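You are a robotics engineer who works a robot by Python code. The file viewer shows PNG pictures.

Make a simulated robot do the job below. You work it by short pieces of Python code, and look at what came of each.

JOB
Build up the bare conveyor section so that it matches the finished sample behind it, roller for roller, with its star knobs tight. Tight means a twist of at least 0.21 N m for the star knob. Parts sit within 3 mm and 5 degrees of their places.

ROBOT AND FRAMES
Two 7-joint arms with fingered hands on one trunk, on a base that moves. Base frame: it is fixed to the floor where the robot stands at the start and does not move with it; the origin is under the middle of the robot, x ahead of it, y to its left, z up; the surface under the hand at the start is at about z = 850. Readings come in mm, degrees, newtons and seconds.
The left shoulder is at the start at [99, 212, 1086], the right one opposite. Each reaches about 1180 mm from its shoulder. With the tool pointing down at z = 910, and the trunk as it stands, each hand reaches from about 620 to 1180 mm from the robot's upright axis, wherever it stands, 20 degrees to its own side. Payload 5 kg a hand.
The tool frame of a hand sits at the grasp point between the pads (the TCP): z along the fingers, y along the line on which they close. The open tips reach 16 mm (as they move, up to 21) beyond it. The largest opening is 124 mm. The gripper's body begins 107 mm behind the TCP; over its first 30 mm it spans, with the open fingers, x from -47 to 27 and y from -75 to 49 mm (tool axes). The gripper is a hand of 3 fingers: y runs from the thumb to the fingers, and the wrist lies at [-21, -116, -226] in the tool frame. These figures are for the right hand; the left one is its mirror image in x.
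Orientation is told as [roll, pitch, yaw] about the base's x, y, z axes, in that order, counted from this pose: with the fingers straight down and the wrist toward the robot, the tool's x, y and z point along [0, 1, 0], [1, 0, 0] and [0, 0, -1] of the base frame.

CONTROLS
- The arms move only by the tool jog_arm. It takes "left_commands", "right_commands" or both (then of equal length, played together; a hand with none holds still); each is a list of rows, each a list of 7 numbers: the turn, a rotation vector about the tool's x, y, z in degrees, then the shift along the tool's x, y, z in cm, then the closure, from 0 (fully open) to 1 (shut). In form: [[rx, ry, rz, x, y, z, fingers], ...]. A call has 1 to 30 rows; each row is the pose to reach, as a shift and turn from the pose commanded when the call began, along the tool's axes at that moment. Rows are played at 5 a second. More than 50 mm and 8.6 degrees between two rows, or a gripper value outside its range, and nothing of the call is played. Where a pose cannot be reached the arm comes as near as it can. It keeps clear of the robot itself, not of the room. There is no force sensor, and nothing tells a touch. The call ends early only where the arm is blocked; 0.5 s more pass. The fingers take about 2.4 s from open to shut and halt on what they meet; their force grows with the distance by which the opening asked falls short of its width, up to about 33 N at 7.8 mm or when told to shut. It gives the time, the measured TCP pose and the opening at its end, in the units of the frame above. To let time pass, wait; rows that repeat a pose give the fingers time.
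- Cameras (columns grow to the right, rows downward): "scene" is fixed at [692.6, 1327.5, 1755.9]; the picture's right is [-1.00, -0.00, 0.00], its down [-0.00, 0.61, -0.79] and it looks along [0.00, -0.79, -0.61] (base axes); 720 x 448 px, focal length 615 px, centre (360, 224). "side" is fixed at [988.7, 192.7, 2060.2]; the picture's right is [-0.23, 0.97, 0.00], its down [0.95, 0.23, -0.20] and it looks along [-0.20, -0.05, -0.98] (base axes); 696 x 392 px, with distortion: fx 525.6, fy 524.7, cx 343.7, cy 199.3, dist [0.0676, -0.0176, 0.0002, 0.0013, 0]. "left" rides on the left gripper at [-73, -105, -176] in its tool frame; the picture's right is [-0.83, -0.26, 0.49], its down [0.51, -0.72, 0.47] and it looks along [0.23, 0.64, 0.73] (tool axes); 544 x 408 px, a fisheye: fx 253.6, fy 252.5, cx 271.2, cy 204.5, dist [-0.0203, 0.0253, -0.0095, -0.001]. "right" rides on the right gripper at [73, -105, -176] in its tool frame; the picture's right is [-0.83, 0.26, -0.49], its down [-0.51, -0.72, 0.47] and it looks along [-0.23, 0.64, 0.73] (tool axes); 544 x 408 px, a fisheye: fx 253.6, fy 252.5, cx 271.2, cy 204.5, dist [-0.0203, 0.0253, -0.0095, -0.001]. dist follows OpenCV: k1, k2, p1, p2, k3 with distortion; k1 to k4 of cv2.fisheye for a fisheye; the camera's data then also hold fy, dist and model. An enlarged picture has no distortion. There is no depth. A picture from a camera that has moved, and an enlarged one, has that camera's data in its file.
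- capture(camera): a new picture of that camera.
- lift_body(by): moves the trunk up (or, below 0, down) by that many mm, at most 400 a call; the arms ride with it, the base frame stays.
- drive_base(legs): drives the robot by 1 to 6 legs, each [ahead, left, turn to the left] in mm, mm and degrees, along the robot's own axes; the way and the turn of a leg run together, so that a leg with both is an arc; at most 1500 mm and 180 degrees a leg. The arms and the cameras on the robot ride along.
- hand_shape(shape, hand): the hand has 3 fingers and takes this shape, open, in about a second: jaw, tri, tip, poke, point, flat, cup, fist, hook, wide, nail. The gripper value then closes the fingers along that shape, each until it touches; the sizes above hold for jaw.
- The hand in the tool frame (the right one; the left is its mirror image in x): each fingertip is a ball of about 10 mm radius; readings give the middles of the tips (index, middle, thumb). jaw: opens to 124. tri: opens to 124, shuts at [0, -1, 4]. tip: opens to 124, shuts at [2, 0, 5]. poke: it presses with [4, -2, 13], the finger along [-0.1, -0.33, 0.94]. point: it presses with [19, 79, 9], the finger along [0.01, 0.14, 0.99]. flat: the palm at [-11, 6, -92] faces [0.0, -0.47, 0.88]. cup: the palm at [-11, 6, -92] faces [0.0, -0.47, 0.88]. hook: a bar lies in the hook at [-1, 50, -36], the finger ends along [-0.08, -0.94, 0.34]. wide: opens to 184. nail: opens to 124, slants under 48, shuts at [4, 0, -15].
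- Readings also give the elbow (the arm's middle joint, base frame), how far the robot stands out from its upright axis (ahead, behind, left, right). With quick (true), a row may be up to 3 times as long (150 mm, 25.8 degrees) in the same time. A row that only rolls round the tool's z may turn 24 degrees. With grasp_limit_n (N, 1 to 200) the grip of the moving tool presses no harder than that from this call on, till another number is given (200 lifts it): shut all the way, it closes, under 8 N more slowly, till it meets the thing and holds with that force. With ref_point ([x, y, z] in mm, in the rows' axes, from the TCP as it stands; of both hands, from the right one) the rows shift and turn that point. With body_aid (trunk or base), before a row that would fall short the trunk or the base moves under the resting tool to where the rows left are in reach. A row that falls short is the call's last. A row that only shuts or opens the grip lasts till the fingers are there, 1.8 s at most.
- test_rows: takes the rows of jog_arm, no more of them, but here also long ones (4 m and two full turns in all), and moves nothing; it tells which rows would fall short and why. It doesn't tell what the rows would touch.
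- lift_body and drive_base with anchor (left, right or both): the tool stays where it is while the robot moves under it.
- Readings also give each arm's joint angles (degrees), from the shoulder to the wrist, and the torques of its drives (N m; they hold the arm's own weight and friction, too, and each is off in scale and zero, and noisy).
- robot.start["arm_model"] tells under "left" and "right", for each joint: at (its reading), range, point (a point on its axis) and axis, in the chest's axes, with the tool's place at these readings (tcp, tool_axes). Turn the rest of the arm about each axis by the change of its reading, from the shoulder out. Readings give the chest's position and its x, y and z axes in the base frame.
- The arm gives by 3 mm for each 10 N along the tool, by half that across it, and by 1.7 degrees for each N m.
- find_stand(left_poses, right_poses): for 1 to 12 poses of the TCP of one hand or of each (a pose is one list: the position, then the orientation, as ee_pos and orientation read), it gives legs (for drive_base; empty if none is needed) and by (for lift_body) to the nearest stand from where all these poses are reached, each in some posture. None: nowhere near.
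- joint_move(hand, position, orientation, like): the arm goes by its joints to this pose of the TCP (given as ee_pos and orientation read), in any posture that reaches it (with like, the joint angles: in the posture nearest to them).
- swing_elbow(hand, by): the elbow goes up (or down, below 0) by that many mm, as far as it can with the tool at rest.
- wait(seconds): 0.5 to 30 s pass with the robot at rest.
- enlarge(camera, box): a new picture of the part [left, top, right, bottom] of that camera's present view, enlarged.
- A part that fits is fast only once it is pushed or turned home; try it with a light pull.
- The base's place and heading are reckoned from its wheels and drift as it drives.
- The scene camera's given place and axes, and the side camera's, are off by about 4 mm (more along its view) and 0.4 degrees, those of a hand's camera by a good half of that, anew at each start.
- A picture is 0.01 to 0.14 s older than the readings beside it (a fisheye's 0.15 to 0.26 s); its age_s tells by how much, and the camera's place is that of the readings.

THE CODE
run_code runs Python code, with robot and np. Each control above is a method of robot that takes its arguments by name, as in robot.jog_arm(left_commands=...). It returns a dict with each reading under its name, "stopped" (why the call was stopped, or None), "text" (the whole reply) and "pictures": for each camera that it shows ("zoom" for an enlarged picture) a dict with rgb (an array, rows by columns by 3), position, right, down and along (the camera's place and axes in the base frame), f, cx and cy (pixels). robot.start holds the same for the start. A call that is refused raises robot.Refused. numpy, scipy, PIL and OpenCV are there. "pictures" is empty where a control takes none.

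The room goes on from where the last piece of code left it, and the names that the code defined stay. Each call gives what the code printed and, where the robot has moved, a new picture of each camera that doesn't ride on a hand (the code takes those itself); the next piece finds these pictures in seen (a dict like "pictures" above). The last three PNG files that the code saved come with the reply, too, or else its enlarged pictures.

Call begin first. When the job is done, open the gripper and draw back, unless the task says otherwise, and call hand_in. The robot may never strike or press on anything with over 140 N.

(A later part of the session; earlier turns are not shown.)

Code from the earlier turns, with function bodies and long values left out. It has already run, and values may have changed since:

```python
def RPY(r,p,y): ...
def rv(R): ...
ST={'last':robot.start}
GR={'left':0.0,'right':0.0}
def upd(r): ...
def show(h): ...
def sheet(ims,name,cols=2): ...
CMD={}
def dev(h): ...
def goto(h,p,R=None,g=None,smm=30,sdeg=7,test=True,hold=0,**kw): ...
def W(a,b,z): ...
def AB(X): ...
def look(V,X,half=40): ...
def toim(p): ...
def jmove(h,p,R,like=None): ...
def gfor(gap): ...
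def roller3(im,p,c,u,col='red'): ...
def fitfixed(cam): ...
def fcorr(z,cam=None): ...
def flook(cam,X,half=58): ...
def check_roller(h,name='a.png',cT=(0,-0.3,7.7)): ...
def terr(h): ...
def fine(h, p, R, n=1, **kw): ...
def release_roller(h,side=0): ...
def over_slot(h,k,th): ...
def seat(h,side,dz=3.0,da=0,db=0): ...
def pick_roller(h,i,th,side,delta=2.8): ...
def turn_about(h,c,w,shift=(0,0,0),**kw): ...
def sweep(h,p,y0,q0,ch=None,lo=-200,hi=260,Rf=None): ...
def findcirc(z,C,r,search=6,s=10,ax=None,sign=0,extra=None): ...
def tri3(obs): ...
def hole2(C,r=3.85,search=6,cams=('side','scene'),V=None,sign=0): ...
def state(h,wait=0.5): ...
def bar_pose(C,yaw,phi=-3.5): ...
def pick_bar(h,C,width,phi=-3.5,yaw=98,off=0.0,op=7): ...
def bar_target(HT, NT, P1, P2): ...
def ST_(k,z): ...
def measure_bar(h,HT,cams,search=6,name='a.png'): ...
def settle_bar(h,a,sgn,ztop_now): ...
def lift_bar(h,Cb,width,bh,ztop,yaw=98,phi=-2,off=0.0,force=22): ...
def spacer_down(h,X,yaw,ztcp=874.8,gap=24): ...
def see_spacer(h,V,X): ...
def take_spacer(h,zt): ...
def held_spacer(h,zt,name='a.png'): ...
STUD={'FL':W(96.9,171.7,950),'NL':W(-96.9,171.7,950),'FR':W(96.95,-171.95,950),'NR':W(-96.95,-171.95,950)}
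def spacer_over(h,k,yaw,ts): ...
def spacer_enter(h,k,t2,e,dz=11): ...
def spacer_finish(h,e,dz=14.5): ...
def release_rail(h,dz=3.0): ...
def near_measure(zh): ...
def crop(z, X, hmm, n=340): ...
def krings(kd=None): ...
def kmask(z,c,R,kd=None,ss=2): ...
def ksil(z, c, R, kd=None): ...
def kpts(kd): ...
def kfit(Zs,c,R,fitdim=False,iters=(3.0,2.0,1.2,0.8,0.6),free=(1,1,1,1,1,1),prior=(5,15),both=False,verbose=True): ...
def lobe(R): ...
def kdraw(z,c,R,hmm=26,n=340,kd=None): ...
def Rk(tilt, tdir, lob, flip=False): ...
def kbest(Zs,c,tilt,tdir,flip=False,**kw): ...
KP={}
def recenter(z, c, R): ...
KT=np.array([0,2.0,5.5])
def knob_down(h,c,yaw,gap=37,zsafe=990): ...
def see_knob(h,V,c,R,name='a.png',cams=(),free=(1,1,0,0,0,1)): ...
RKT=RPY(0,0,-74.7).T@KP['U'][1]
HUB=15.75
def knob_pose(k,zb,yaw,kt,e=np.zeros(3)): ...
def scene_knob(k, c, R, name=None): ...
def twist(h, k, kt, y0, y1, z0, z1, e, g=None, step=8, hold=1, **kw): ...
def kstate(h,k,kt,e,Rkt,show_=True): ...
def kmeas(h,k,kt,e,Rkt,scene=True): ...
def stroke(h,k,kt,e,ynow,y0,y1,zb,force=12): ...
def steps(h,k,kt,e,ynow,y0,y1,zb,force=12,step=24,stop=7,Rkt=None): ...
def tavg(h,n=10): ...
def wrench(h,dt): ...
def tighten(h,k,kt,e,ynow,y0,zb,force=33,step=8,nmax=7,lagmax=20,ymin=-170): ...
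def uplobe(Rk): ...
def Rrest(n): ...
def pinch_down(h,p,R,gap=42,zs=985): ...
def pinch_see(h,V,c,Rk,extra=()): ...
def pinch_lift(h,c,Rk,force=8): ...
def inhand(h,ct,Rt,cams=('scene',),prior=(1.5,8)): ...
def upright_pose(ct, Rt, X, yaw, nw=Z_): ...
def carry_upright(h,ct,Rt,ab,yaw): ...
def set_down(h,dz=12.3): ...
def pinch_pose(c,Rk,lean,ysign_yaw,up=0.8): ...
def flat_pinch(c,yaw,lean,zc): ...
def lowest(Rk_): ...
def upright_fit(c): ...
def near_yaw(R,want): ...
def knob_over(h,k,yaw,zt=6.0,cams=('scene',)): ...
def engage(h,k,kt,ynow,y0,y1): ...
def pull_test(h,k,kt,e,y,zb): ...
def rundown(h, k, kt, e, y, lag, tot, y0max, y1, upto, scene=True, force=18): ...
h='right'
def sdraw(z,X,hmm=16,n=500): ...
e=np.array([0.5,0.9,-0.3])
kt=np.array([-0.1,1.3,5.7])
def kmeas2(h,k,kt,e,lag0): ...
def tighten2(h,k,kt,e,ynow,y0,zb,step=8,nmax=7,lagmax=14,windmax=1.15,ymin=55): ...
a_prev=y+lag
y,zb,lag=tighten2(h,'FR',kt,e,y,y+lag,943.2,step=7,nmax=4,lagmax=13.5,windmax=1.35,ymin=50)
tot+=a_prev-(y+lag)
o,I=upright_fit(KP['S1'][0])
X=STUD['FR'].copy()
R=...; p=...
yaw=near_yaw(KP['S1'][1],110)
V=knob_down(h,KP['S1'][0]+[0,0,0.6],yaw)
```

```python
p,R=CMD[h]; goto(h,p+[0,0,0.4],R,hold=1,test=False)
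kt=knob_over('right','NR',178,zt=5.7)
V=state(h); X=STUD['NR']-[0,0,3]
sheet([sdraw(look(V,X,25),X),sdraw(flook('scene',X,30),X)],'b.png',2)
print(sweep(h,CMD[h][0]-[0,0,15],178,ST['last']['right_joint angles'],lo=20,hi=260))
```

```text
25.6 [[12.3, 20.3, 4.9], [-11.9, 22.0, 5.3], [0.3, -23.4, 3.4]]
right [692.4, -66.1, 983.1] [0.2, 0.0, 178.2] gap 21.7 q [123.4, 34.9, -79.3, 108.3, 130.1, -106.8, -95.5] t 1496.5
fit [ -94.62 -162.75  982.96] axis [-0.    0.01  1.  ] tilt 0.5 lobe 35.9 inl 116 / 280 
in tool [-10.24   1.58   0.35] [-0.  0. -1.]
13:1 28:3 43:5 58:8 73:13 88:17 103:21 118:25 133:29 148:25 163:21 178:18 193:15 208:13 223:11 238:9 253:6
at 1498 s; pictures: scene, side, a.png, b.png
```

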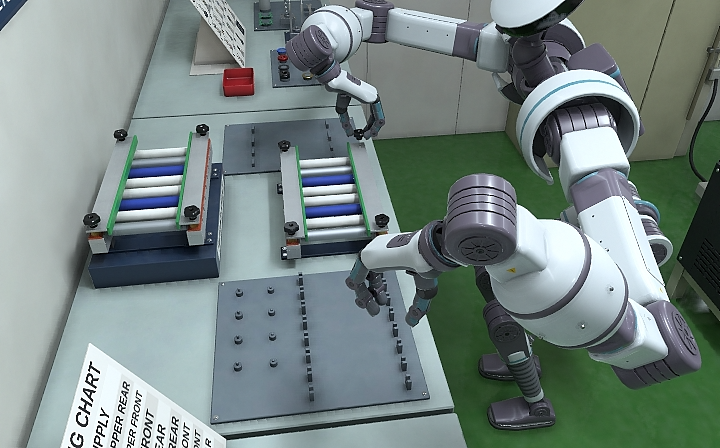

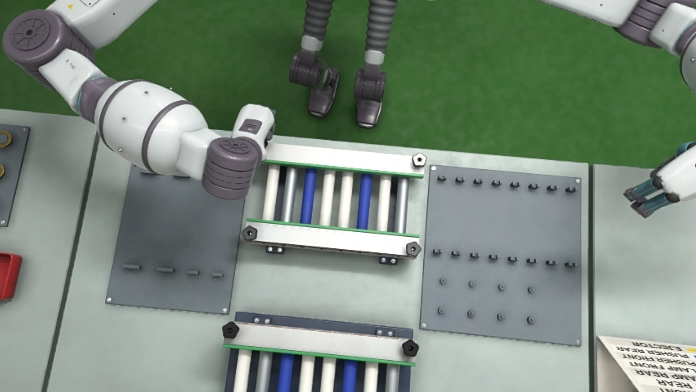

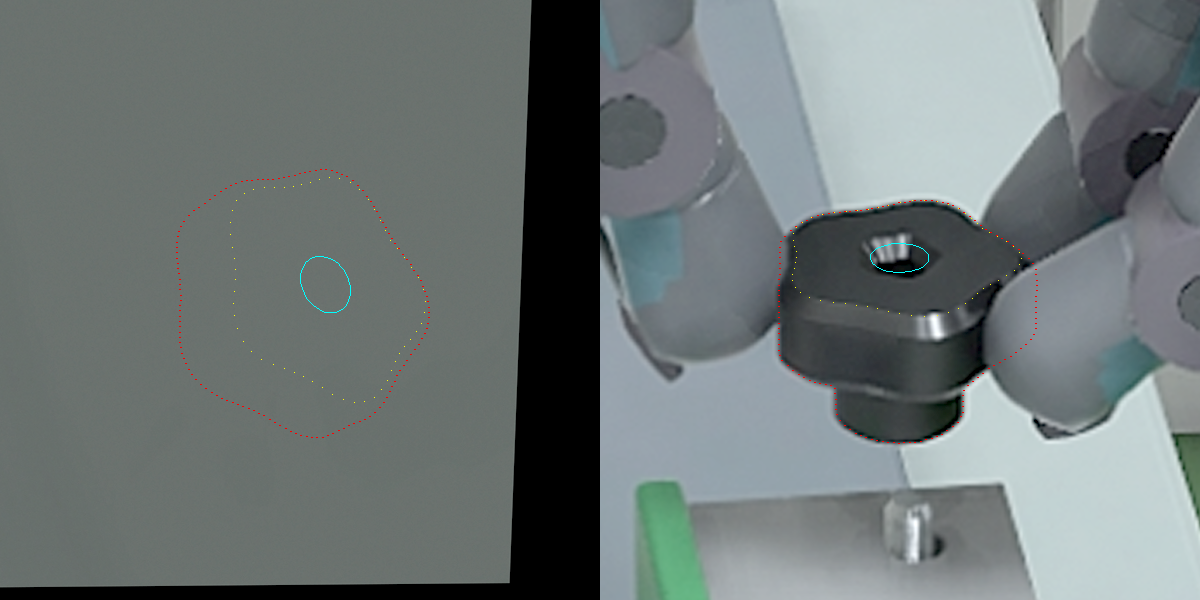

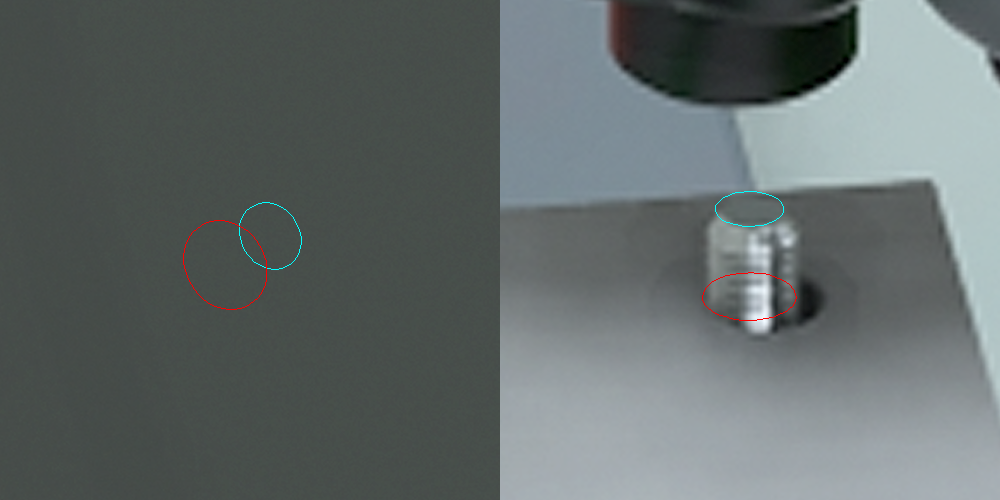

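```python
kt=np.array([-0.6,1.6,5.7])
print(ST['last']['right_elbow'])
r=upd(robot.swing_elbow(hand='right',by=130)); print(r['stopped'],r['right_elbow'],r['right_joint angles']); show(h); print(dev(h))
def held(h,kt):
    V=state(h); T=V['T']; c=T[0]+T[1]@kt; Zs=[look(V,c,40),flook('scene',c)]
    c1,R1=kfit(Zs,c,T[1]@RKT,iters=(2,1.2,0.8),prior=(1.5,3)); k2=T[1].T@(c1-T[0]); print('in tool',k2,T[1].T@R1[:,2])
    X=STUD['NR']-[0,0,3]
    sheet([kdraw(z,c1,R1,36,500) for z in Zs]+[sdraw(look(V,X,25),X),sdraw(flook('scene',X,30),X)],'a.png',2); return k2,T[1].T@R1[:,2]
k2,ax=held(h,kt)
```

```text
[656.5, -452.9, 1130.2]
None [632.0, -450.2, 1255.6] [143.6, 34.5, -103.7, 108.3, 139.6, -94.4, -107.8]
right [692.8, -66.6, 983.1] [0.1, 0.0, 178.2] gap 21.7 q [143.6, 34.5, -103.7, 108.3, 139.6, -94.4, -107.8] t 1499.1
(array([ 0.88, -1.14, -0.35]), array([-0.1,  0. ,  0.2]))
fit [ -95.62 -171.95  977.68] axis [0.01 0.01 1.  ] tilt 0.7 lobe 35.3 inl 182 / 280 
in tool [-1.01  1.42  5.97] [-0.01 -0.01 -1.  ]
at 1500 s; pictures: scene, side, a.png
```

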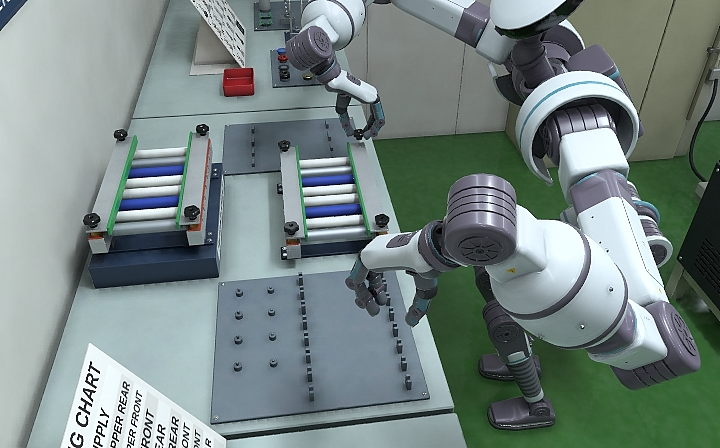

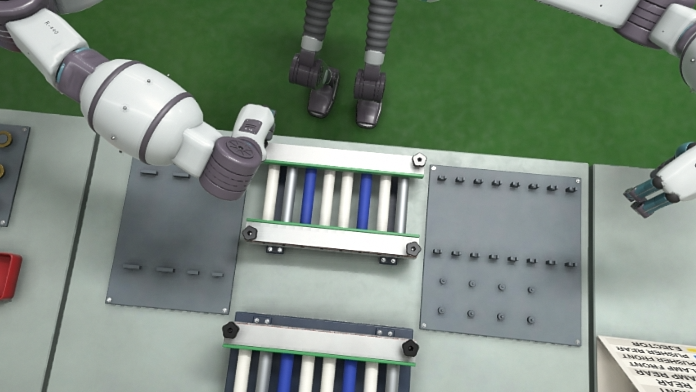

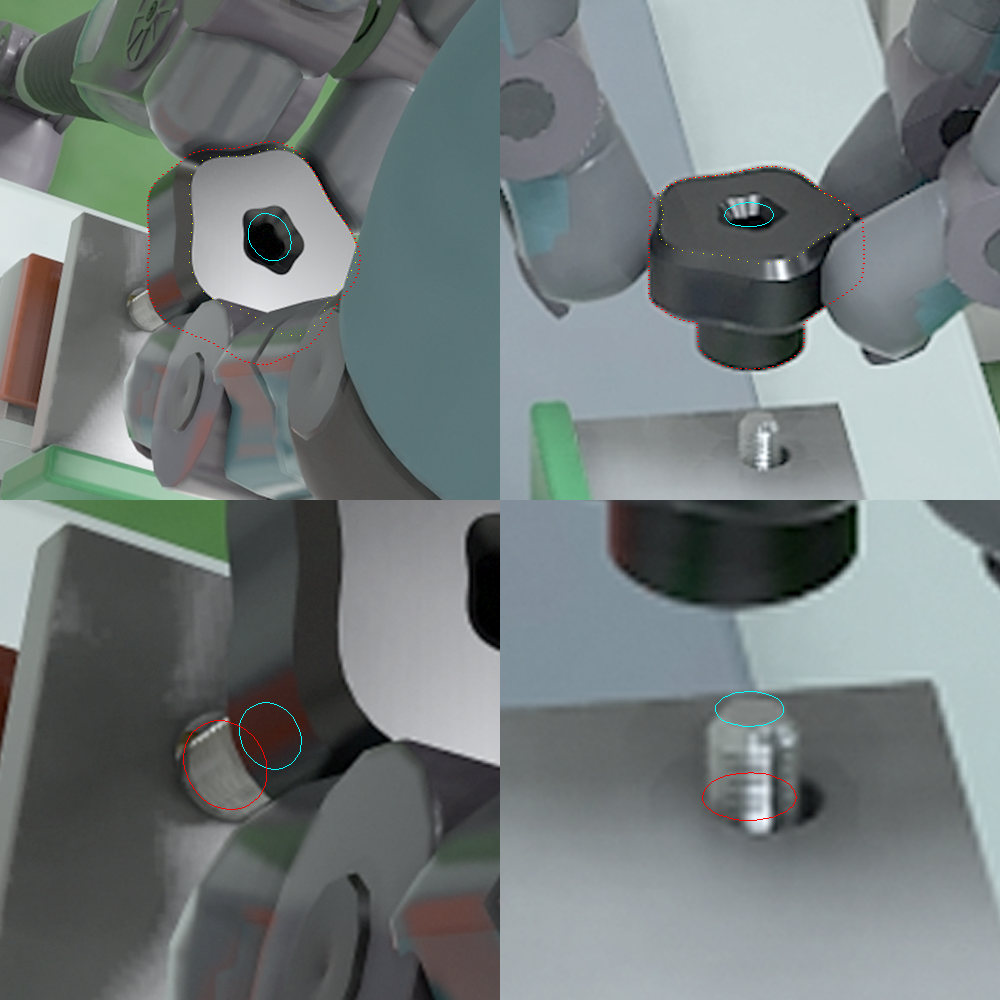

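```python
kt=np.array([-0.9,1.5,5.95])
e,lag,z=engage(h,'NR',kt,178,200,64); y=64; print(e,lag,z); show(h)
```

```text
tracking [1.12 0.5  0.6 ]
949.5 dev [ 0.69 -0.26 -0.52]
947.5 dev [-0.11  0.69 -1.68]
946 dev [ 0.    0.67 -0.41]
yaw -159.9 dev [-0.43  0.53 -0.48] [-0.21  0.07  0.14] in tool [-1.21  1.61] lag 0.2 z -2.54 gap 24.2 [-0.76, 0.51, -0.16, -0.04]
yaw 64.2 dev [0.05 0.67 0.58] [ 0.11 -0.01  0.24] in tool [-0.9   2.04] lag 1.4 z -3.05 gap 22.8 [1.15, -0.01, 0.94, -0.03]
[1.12 0.5  0.6 ] 1.413641187783412 -3.046799902669818
right [688.9, -65.6, 968.0] [0.0, -0.1, 64.2] gap 22.8 q [150.3, 56.8, -110.1, 134.3, 93.4, -45.5, 13.9] t 1513.6
at 1514 s; pictures: scene, side, a.png
```

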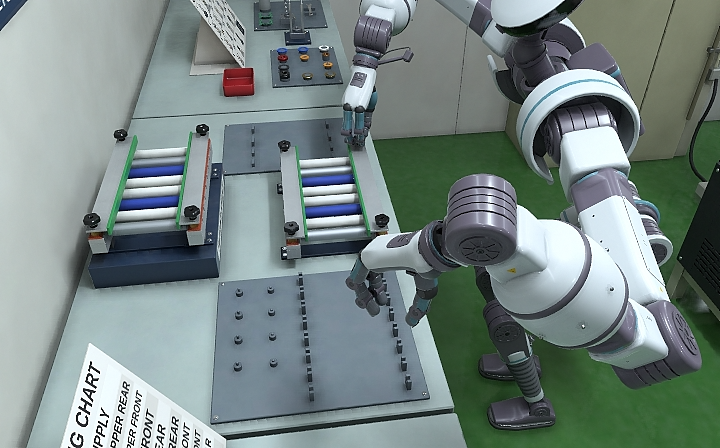

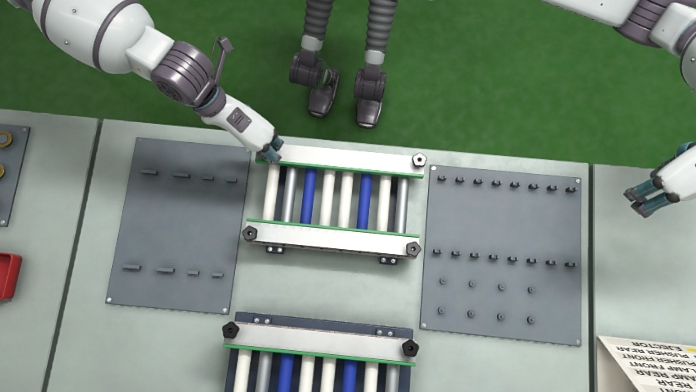

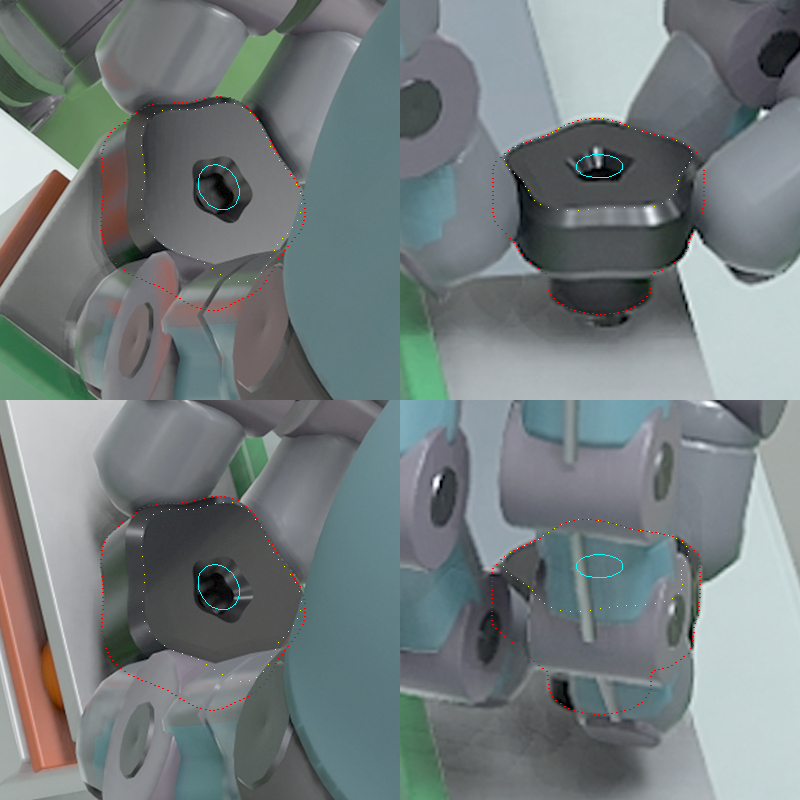

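```python
z=pull_test(h,'NR',kt,e,y,947.3)
p,R=knob_pose('NR',949.3,y,kt,e); goto(h,p,R,hold=1,test=False); lag,z,ims=kmeas(h,'NR',kt,e,RKT)
p,R=knob_pose('NR',947.0,y,kt,e); goto(h,p,R,hold=1,test=False); lag,z,I=kmeas(h,'NR',kt,e,RKT); sheet(ims+I,'a.png',2)
```

```text
yaw 64.2 dev [ 0.43  0.73 -1.45] [0.03 0.09 0.25] in tool [-0.57  1.78] lag 0.7 z -3.04 gap 22.3 [-2.09, -0.05, 1.32, -0.02]
yaw 64.3 dev [ 0.57  0.68 -1.84] [0.01 0.08 0.32] in tool [-0.42  1.64] lag 0.5 z -2.94 gap 22.3 [-2.06, -0.07, 1.3, -0.03]
yaw 64.3 dev [0.32 0.6  0.05] [ 0.08 -0.    0.3 ] in tool [-0.61  1.97] lag 0.9 z -2.98 gap 22.2 [-1.16, 0.11, 0.91, -0.04]
at 1517 s; pictures: scene, side, a.png
```

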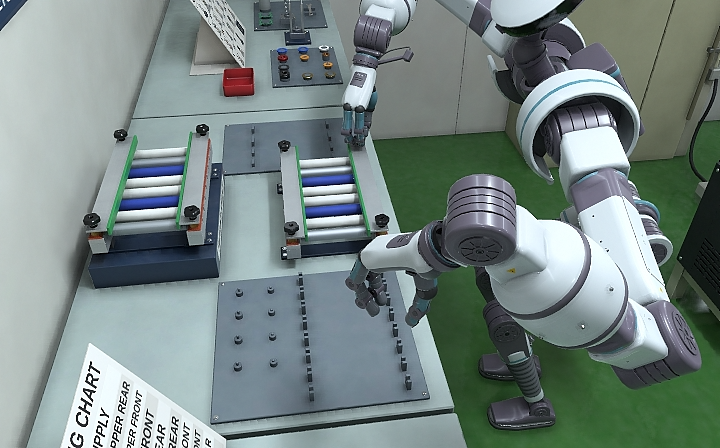

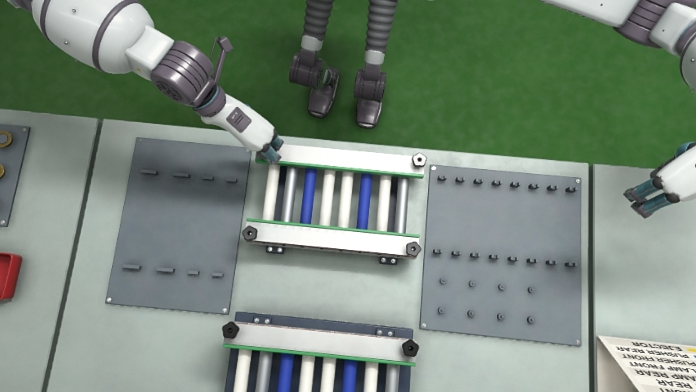

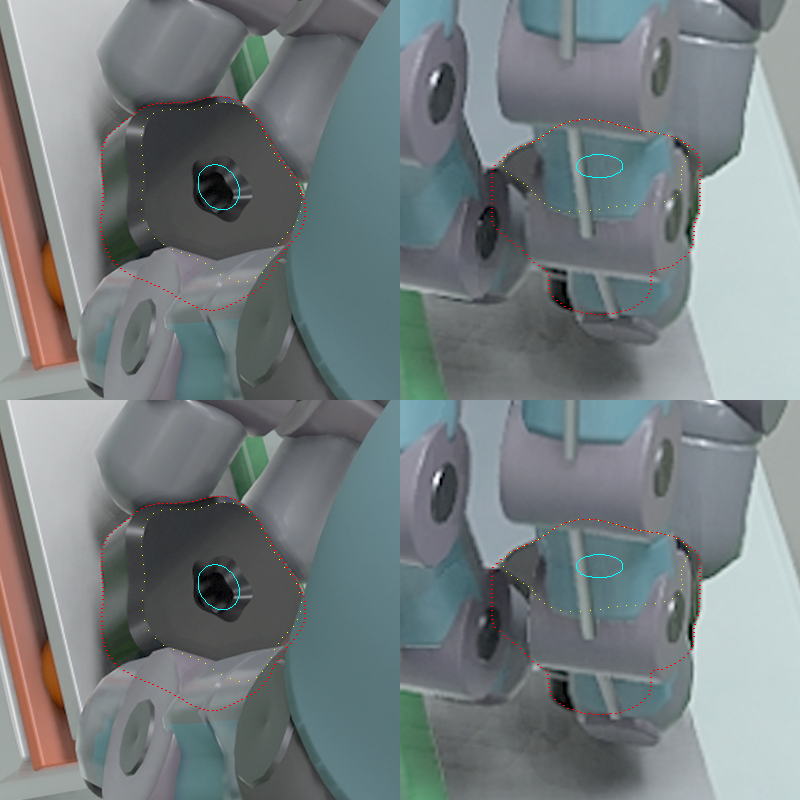

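```python
kt=np.array([-0.3,1.5,6.2]); e=np.array([0.9,0.6,0.0]); tot=135; lag=0.9
y,lag,tot=rundown(h,'NR',kt,e,y,lag,tot,214,65,720)
print(y,lag,tot); show(h)
```

```text
yaw 65.3 dev [ 0.49 -0.39  0.74] [-0.19 -0.06  0.28] in tool [-0.15  1.04] lag 2.4 z -3.63 gap 21.6 [-0.36, 0.06, 1.33, -0.07]
   turned 276 expected z -3.12
yaw 65.0 dev [0.11 0.52 0.17] [ 0.36 -0.04 -0.  ] in tool [-0.04  0.5 ] lag -0.8 z -4.09 gap 21.9 [1.44, 0.34, 1.19, 0.07]
   turned 424 expected z -3.53
yaw 65.3 dev [-1.    0.34  0.33] [-0.02 -0.13  0.3 ] in tool [-0.04  1.28] lag -1.2 z -4.33 gap 23.9 [-1.35, -0.37, 1.21, 0.03]
   turned 568 expected z -3.93
yaw 65.3 dev [ 0.73  0.46 -0.05] [-0.02  0.02  0.25] in tool [0.07 0.95] lag -0.7 z -4.77 gap 23.9 [-0.68, -0.21, 1.16, -0.08]
   turned 712 expected z -4.33
65 -0.7100097347991436 711.6100097347992
right [690.4, -65.7, 967.2] [0.1, 0.0, 65.2] gap 23.9 q [137.0, 58.2, -97.5, 133.9, 90.3, -51.7, 12.8] t 1565.2
at 1565 s; pictures: scene, side, a.png
```

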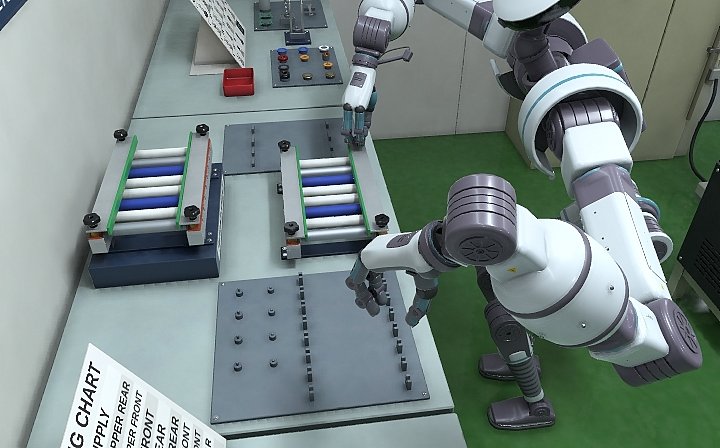

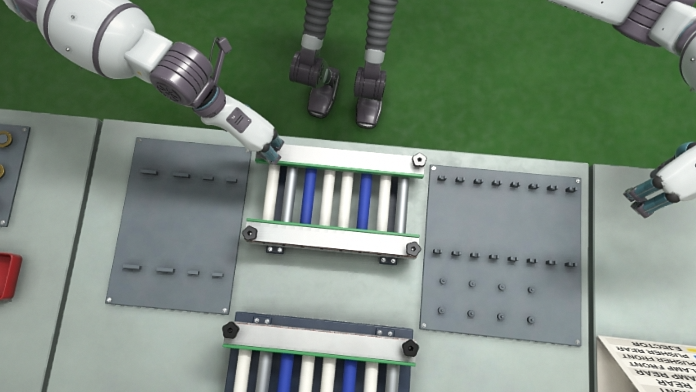

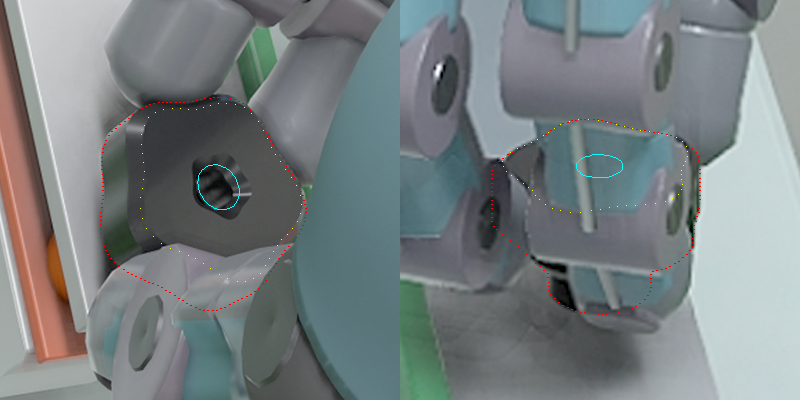

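```python
y,lag,tot=rundown(h,'NR',kt,e,y,lag,tot,214,65,1295)
print(y,lag,tot); show(h)
```

```text
yaw 65.1 dev [-0.38  0.89  0.48] [ 0.09 -0.12  0.1 ] in tool [-0.47  0.25] lag -0.2 z -5.09 gap 19.8 [-0.21, -0.18, 0.87, -0.08]
   turned 855 expected z -4.73
yaw 65.0 dev [0.33 0.45 0.32] [ 0.11 -0.03 -0.02] in tool [-0.25  1.24] lag -0.7 z -5.5 gap 22.1 [0.39, 0.04, 1.72, 0.0]
   turned 1000 expected z -5.13
yaw 65.1 dev [ 0.07  0.15 -0.08] [0.11 0.08 0.09] in tool [-0.06  0.9 ] lag 0.0 z -5.86 gap 23.9 [-0.32, 0.07, 1.36, 0.02]
   turned 1143 expected z -5.52
yaw 65.2 dev [ 0.43  0.7  -0.73] [ 0.13 -0.18  0.18] in tool [-0.33  0.76] lag -0.5 z -6.31 gap 23.4 [-1.54, -0.2, 0.97, 0.03]
   turned 1287 expected z -5.93
65 -0.47994582660408014 1287.3799458266042
right [690.2, -64.7, 966.0] [-0.1, -0.3, 65.1] gap 23.4 q [144.4, 57.2, -107.3, 134.1, 90.7, -46.2, 13.1] t 1611.9
at 1612 s; pictures: scene, side, a.png
```

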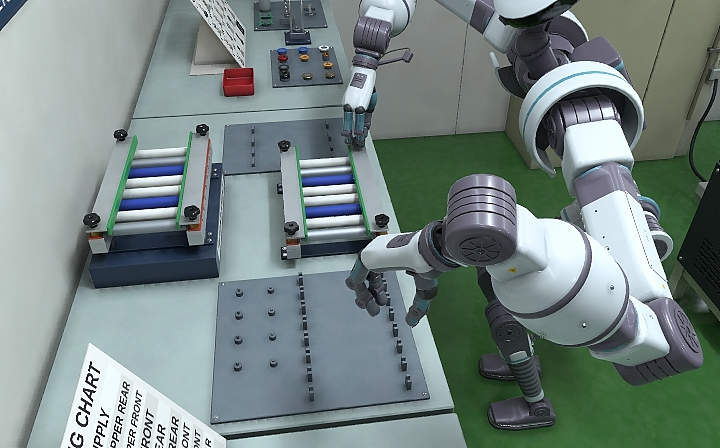

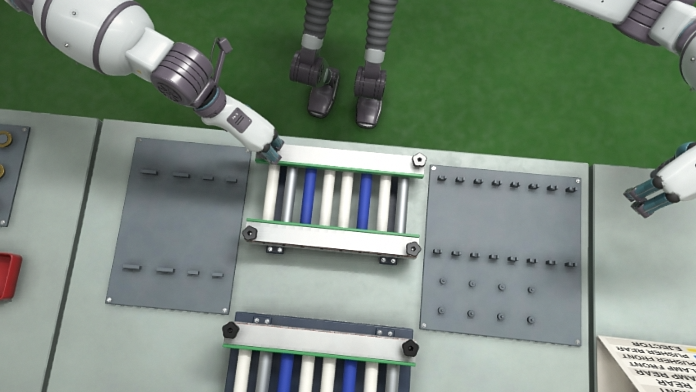

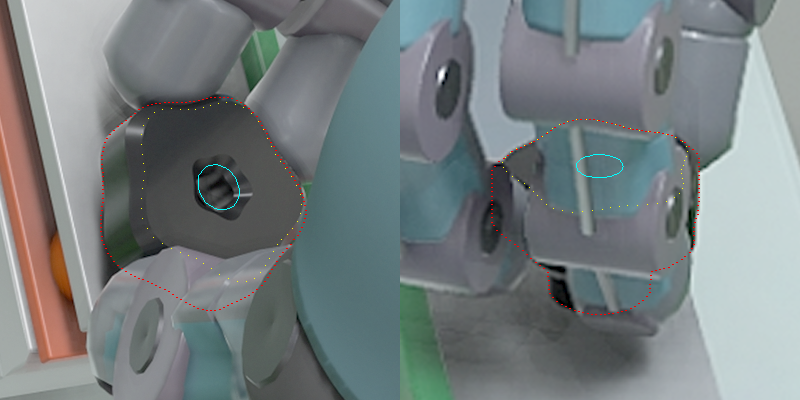

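```python
y,lag,tot=rundown(h,'NR',kt,e,y,lag,tot,150,68,1425,scene=False)
print(y,lag,tot)
kt=np.array([-0.1,1.3,5.9]); zb=947.65-tot/360
a_prev=y+lag
y,zb,lag=tighten2(h,'NR',kt,e,y,y+lag+72,zb,step=18,nmax=4,lagmax=14,ymin=62)
tot+=a_prev+72-(y+lag); print(tot,y,lag,zb)
```

```text
yaw 68.0 dev [0.64 0.22 0.31] [ 0.   -0.11 -0.04] in tool [-0.21  0.77] lag -0.2 z 0.0 gap 24.1 [-0.27, -0.15, 1.19, -0.06]
   turned 1356 expected z -6.12
yaw 71.0 dev [-0.98 -0.22  1.13] [0.24 0.04 0.12] in tool [-0.24  1.38] lag -0.6 z 0.0 gap 23.3 [-0.84, 0.19, 1.76, 0.11]
   turned 1426 expected z -6.31
70.90000000000018 -0.5689672738032812 1425.5689672738033
yaw 142.6 dev [-0.89 -0.88 -0.94] [-0.17 -0.03  0.26] lag 3.1 gap 23.1 [1.7, 1.39, 0.53, 0.1]
yaw 124.8 dev [-0.68 -1.3  -0.07] [0.15 0.21 0.45] lag -5.7 gap 21.5 [1.11, 1.53, 1.65, 0.01]
    knob turned 26.8
yaw 106.9 dev [-0.31 -0.82 -0.38] [-0.06  0.12  0.58] lag -8.5 gap 21.0 [-0.1, 0.93, 1.46, 0.13]
    knob turned 47.6
yaw 88.8 dev [-0.97 -0.29 -1.07] [0.02 0.14 0.5 ] lag -6.2 gap 20.8 [0.15, 0.4, 1.76, 0.15]
    knob turned 63.3
yaw 70.6 dev [-0.18 -0.03 -0.07] [0.07 0.05 0.26] lag -0.1 gap 20.8 [-1.82, -0.52, 2.17, -0.11]
    knob turned 75.2
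yaw 70.7 dev [-0.49 -0.31 -0.45] [0.   0.08 0.34] lag 6.2 gap 21.1 [-2.29, -0.21, 1.95, 0.02]
torque change [ 1.56  0.28  1.94 -2.16 -0.57  0.51  0.06] wrench (array([ 3.2 ,  0.46,  2.64, -0.04, -0.  , -0.16]), np.float64(0.10946015778007194))
yaw 70.4 dev [0.61 0.17 0.  ] [-0.01  0.    0.08] lag 6.0 gap 40.1 [0.21, 0.24, 1.51, -0.02]
knob at 76.36249175777107
1491.5375082422293 70.3310327261969 6.0314590315741725 943.5900862020172
at 1651 s; pictures: scene, side, a.png
```

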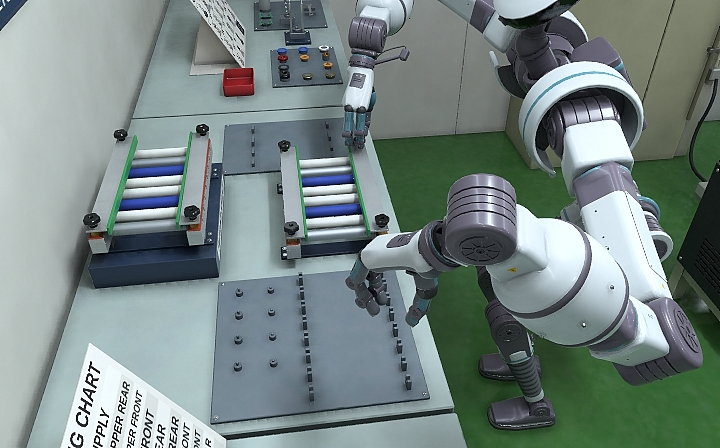

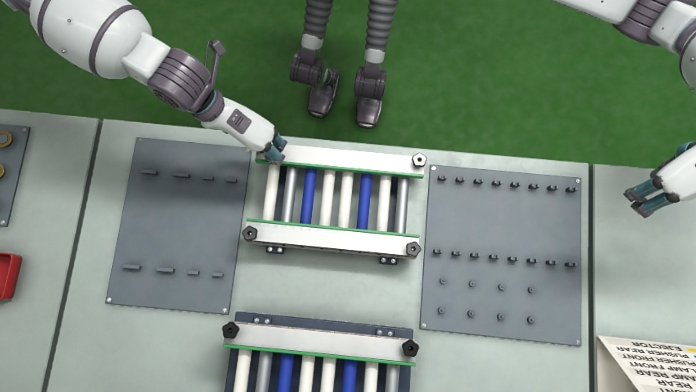

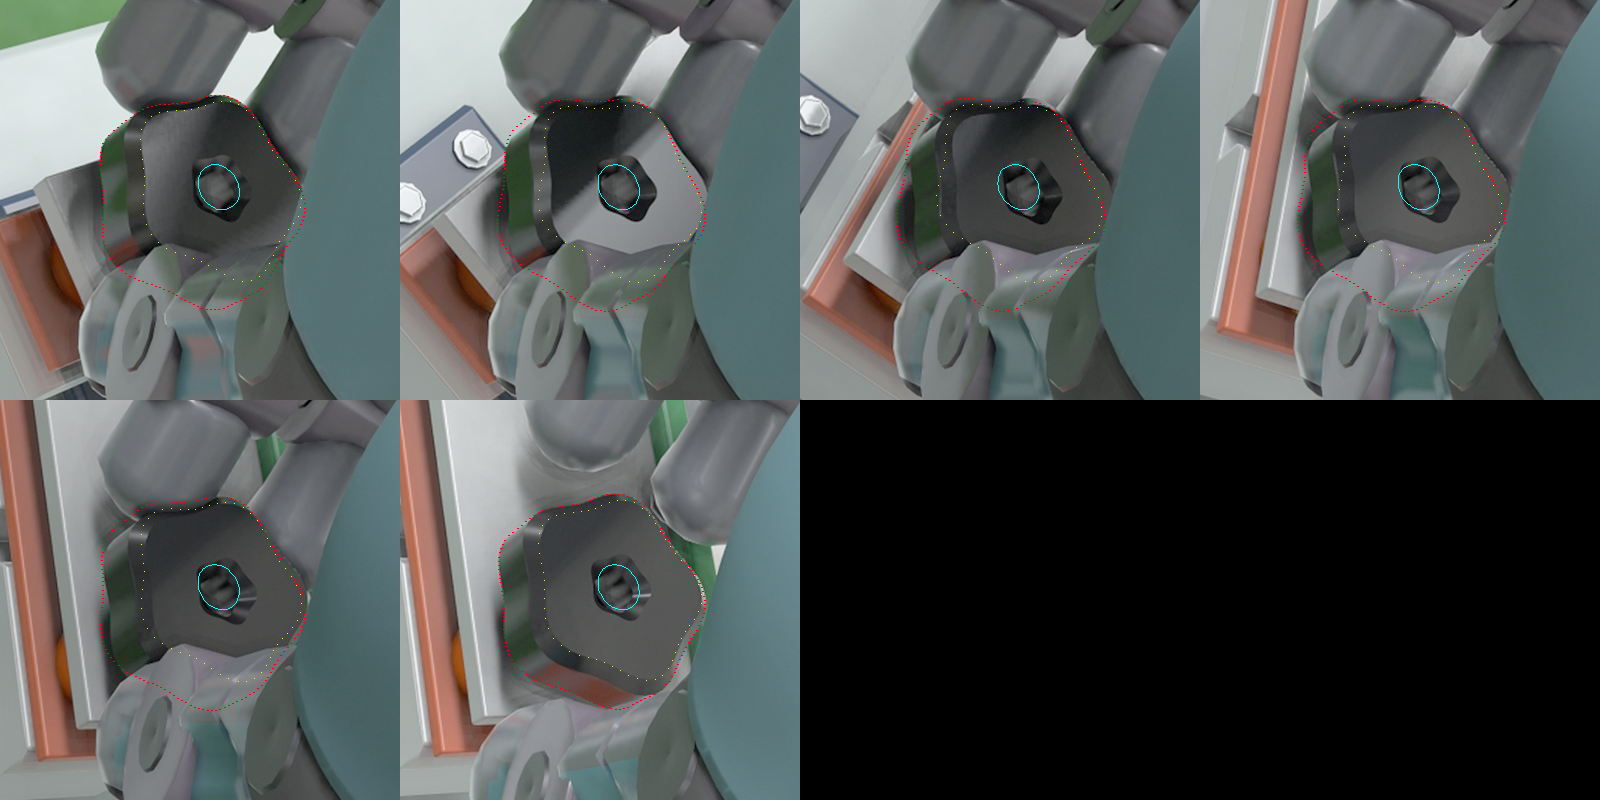

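```python
kt=np.array([-0.1,1.3,5.7]); e=np.array([0.6,0.3,0.0])
a_prev=y+lag
y,zb,lag=tighten2(h,'NR',kt,e,y,y+lag+72,zb-0.15,step=13,nmax=6,lagmax=30,windmax=1.2,ymin=62)
tot+=a_prev+72-(y+lag); print(tot,y,lag,zb)
```

```text
yaw 148.3 dev [ 0.78 -0.31 -0.24] [ 0.05  0.01 -0.06] lag -0.9 gap 22.1 [2.69, 1.42, 0.3, 0.02]
yaw 135.8 dev [-0.41 -0.52 -0.38] [-0.02  0.23  0.43] lag 6.0 gap 20.4 [2.07, 1.42, 0.92, 0.04]
    knob turned 6.1
yaw 122.9 dev [0.47 0.14 0.35] [-0.13  0.06  0.53] lag 4.5 gap 20.2 [2.56, 1.13, 0.88, 0.31]
    knob turned 20.6
yaw 110.1 dev [-0.06 -0.04 -0.29] [0.07 0.16 0.78] lag -5.1 gap 20.5 [3.28, 1.55, 1.16, 0.3]
    knob turned 43.1
yaw 97.2 dev [-0.33  0.01  0.02] [-0.09  0.2   0.85] lag -7.7 gap 20.5 [1.16, 0.89, 1.5, 0.14]
    knob turned 58.7
yaw 84.2 dev [ 0.52 -0.11  0.45] [-0.22  0.02  0.79] lag -7.7 gap 20.5 [0.34, 0.59, 1.65, 0.07]
    knob turned 71.8
yaw 71.0 dev [0.09 0.19 0.17] [-0.15 -0.03  0.63] lag 0.2 gap 20.5 [-0.16, 0.32, 1.65, 0.31]
    knob turned 76.9
yaw 71.0 dev [0.09 0.19 0.15] [-0.15 -0.02  0.64] lag -0.9 gap 20.5 [0.59, 0.36, 1.51, 0.27]
torque change [ 0.18 -0.47 -0.77  0.11  0.09  0.01  0.29] wrench (array([-0.35,  0.94, -0.92, -0.04, -0.01, -0.34]), np.float64(0.10664381094726741))
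yaw 70.4 dev [-0.08 -0.03  0.27] [-0.17 -0.13  0.07] lag 5.8 gap 38.7 [1.08, -0.07, 1.47, -0.01]
knob at 76.19483051807444
1563.7051694819259 70.36249175777107 5.832338760303372 943.3317528686841
at 1674 s; pictures: scene, side, a.png
```

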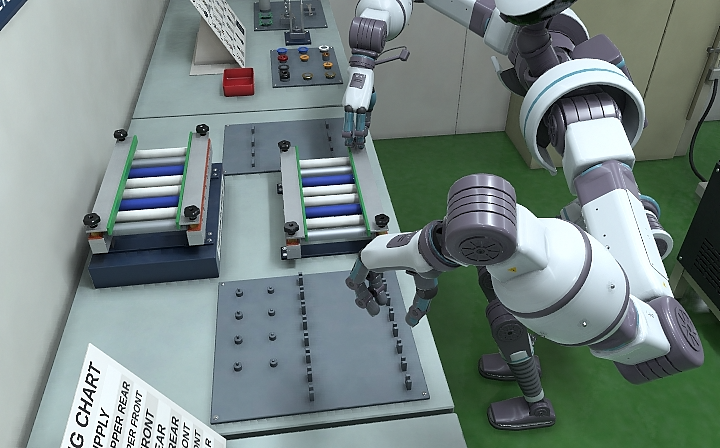

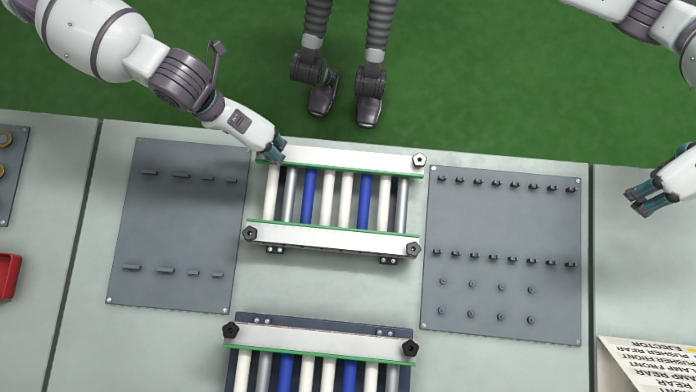

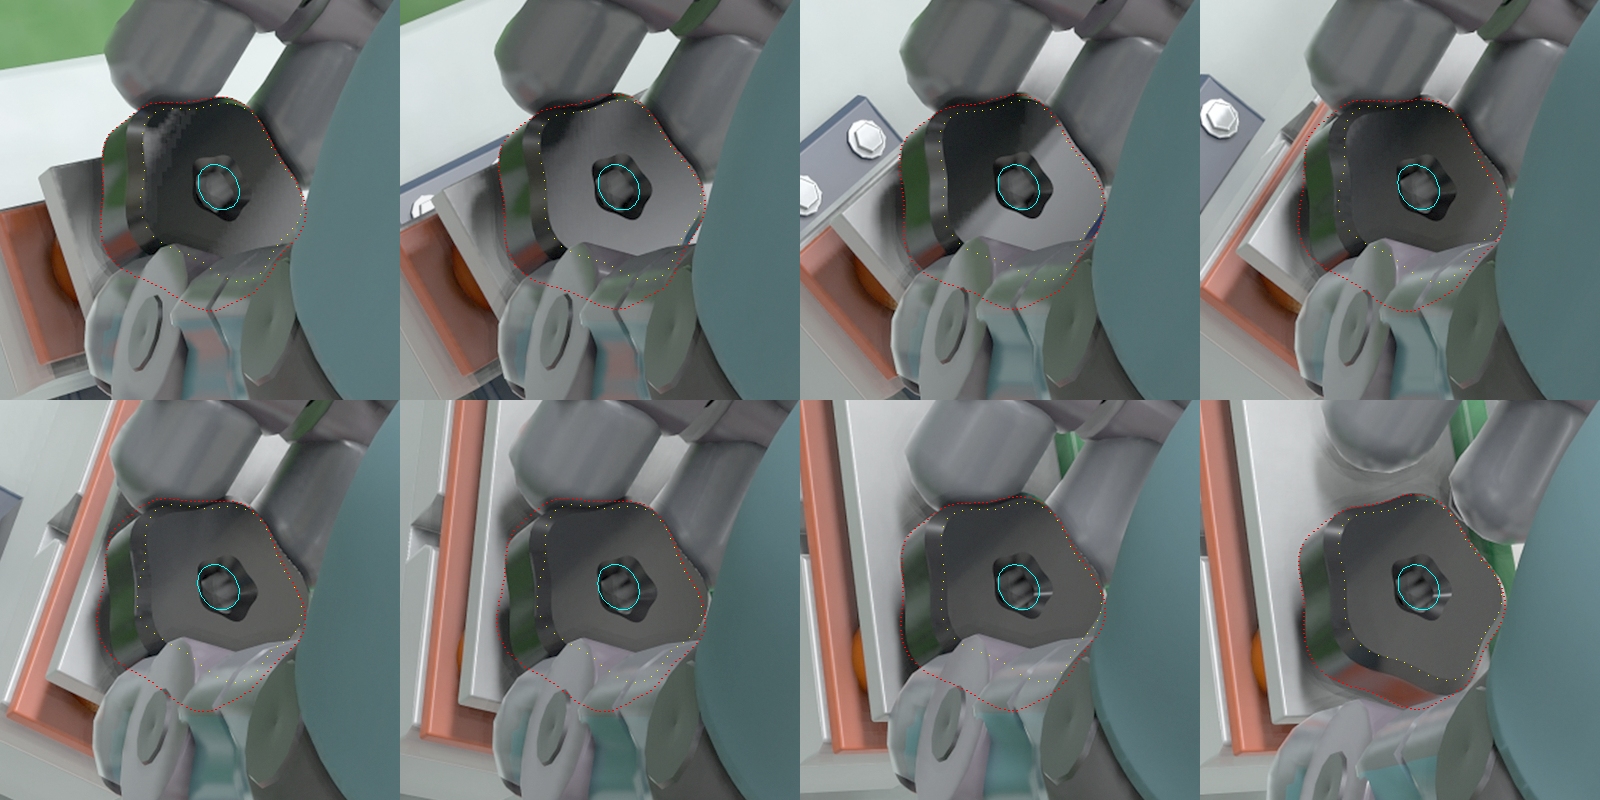

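```python
a_prev=y+lag
y,zb,lag=tighten2(h,'NR',kt,e,y,y+lag+72,zb-0.15,step=9,nmax=6,lagmax=30,windmax=1.3,ymin=62)
tot+=a_prev+72-(y+lag); print(tot,y,lag,zb)
```

```text
yaw 148.5 dev [-0.32  0.93  0.66] [-0.14 -0.07  0.35] lag -0.6 gap 20.3 [1.71, 1.63, 0.47, 0.03]
yaw 139.9 dev [-0.59 -0.15  0.85] [-0.22  0.19  0.68] lag 7.6 gap 20.2 [1.34, 1.69, 1.39, 0.07]
    knob turned 0.8
yaw 130.8 dev [-0.7  -0.49  0.03] [-0.31  0.12  0.63] lag -0.4 gap 19.4 [1.08, 1.63, 1.59, 0.17]
    knob turned 17.8
yaw 121.9 dev [-0.07 -0.24  0.09] [-0.2   0.12  0.66] lag -3.7 gap 19.8 [0.64, 1.03, 1.9, 0.25]
    knob turned 30.1
yaw 113.3 dev [-0.45  0.01  0.28] [-0.21  0.17  1.12] lag -2.7 gap 19.8 [1.04, 1.14, 1.35, 0.16]
    knob turned 38.1
yaw 104.2 dev [-0.18 -0.19  0.27] [-0.28  0.06  0.99] lag -3.1 gap 19.8 [0.49, 0.98, 1.38, 0.41]
    knob turned 47.5
yaw 95.1 dev [-0.7   0.26 -0.02] [-0.18  0.18  0.86] lag 1.4 gap 19.8 [1.02, 0.71, 1.62, 0.33]
    knob turned 52.0
yaw 95.1 dev [-0.79  0.51  0.18] [-0.2   0.16  0.92] lag -7.5 gap 19.9 [0.91, 0.71, 1.36, 0.4]
torque change [ 0.23 -0.    0.11 -0.74 -0.1   0.07  0.46] wrench (array([ 0.24, -0.  ,  0.13, -0.07,  0.01, -0.57]), np.float64(0.10345622361685115))
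yaw 94.3 dev [0.33 0.43 0.53] [-0.32  0.15  0.09] lag 5.8 gap 38.2 [1.04, 0.67, 1.43, 0.14]
knob at 100.01604195455909
1611.8839580454412 94.19483051807444 5.821211436484646 943.1067528686839
at 1698 s; pictures: scene, side, a.png
```

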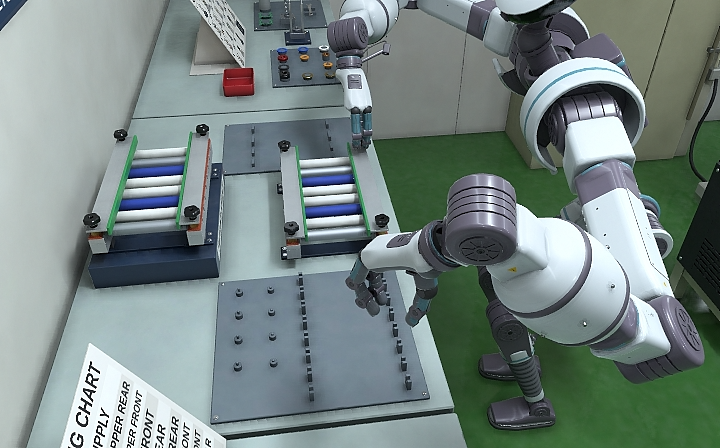

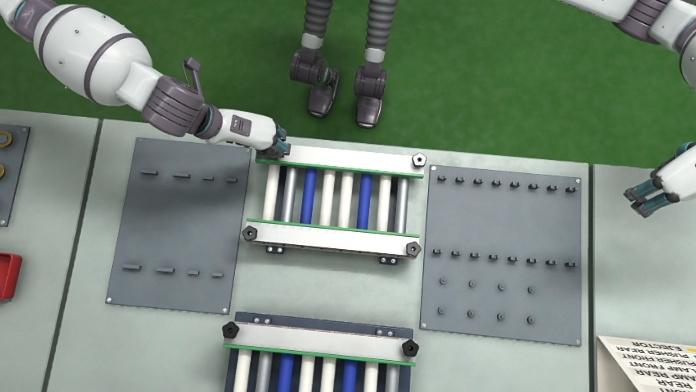

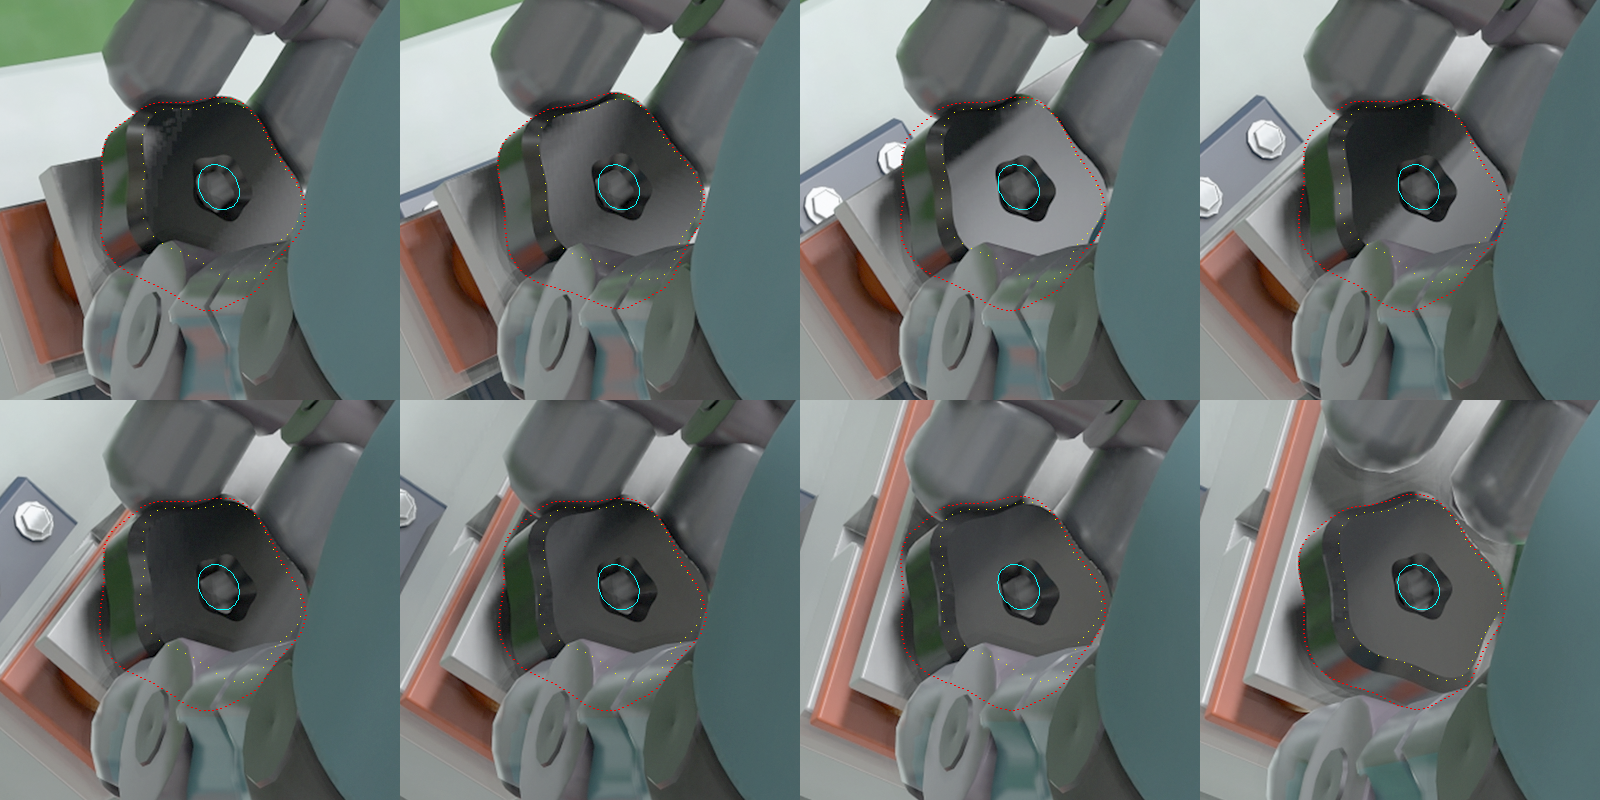

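```python
p,R=CMD[h]; goto(h,p+[0,0,30],R,smm=8); goto(h,p+[0,0,110],R)
goto(h,W(20,-400,1090),[0,0,80]); 
ims=[]
for k in('NL','FL','NR','FR'):
    X=STUD[k].copy(); X[2]=943.2+HUB
    o,I=upright_fit(X); print(k,AB(o[0])-AB(STUD[k])-[0,0,HUB],lobe(o[1])); ims+=I
sheet(ims,'a.png',4)
z1=robot.enlarge(camera='scene',box=[260,125,410,270]); z2=robot.enlarge(camera='scene',box=[75,110,235,265]); z3=robot.enlarge(camera='side',box=[200,130,460,392])
sheet([toim(z1['pictures']['zoom']),toim(z2['pictures']['zoom'])],'b.png',2); toim(z3['pictures']['zoom']).resize((1000,1000*z3['pictures']['zoom']['rgb'].shape[0]//z3['pictures']['zoom']['rgb'].shape[1])).save('c.png')
```

```text
fit [-97.01 171.69 958.91] axis [0. 0. 1.] tilt 0.0 lobe 47.3 inl 235 / 280 
NL [-0.11 -0.01 -6.84] 47.27461341183258
fit [ 96.99 171.69 959.24] axis [0. 0. 1.] tilt 0.0 lobe 30.2 inl 211 / 280 
FL [ 0.09 -0.01 -6.51] 30.214907054612546
fit [ -97.04 -171.97  958.8 ] axis [0. 0. 1.] tilt 0.0 lobe 31.4 inl 237 / 280 
NR [-0.09 -0.02 -6.95] 31.40072258478559
fit [  96.95 -171.95  959.09] axis [0. 0. 1.] tilt 0.0 lobe 61.6 inl 252 / 280 
FR [-0.    0.   -6.66] 61.64330495292696
at 1702 s; pictures: scene, side, a.png, b.png, c.png
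```

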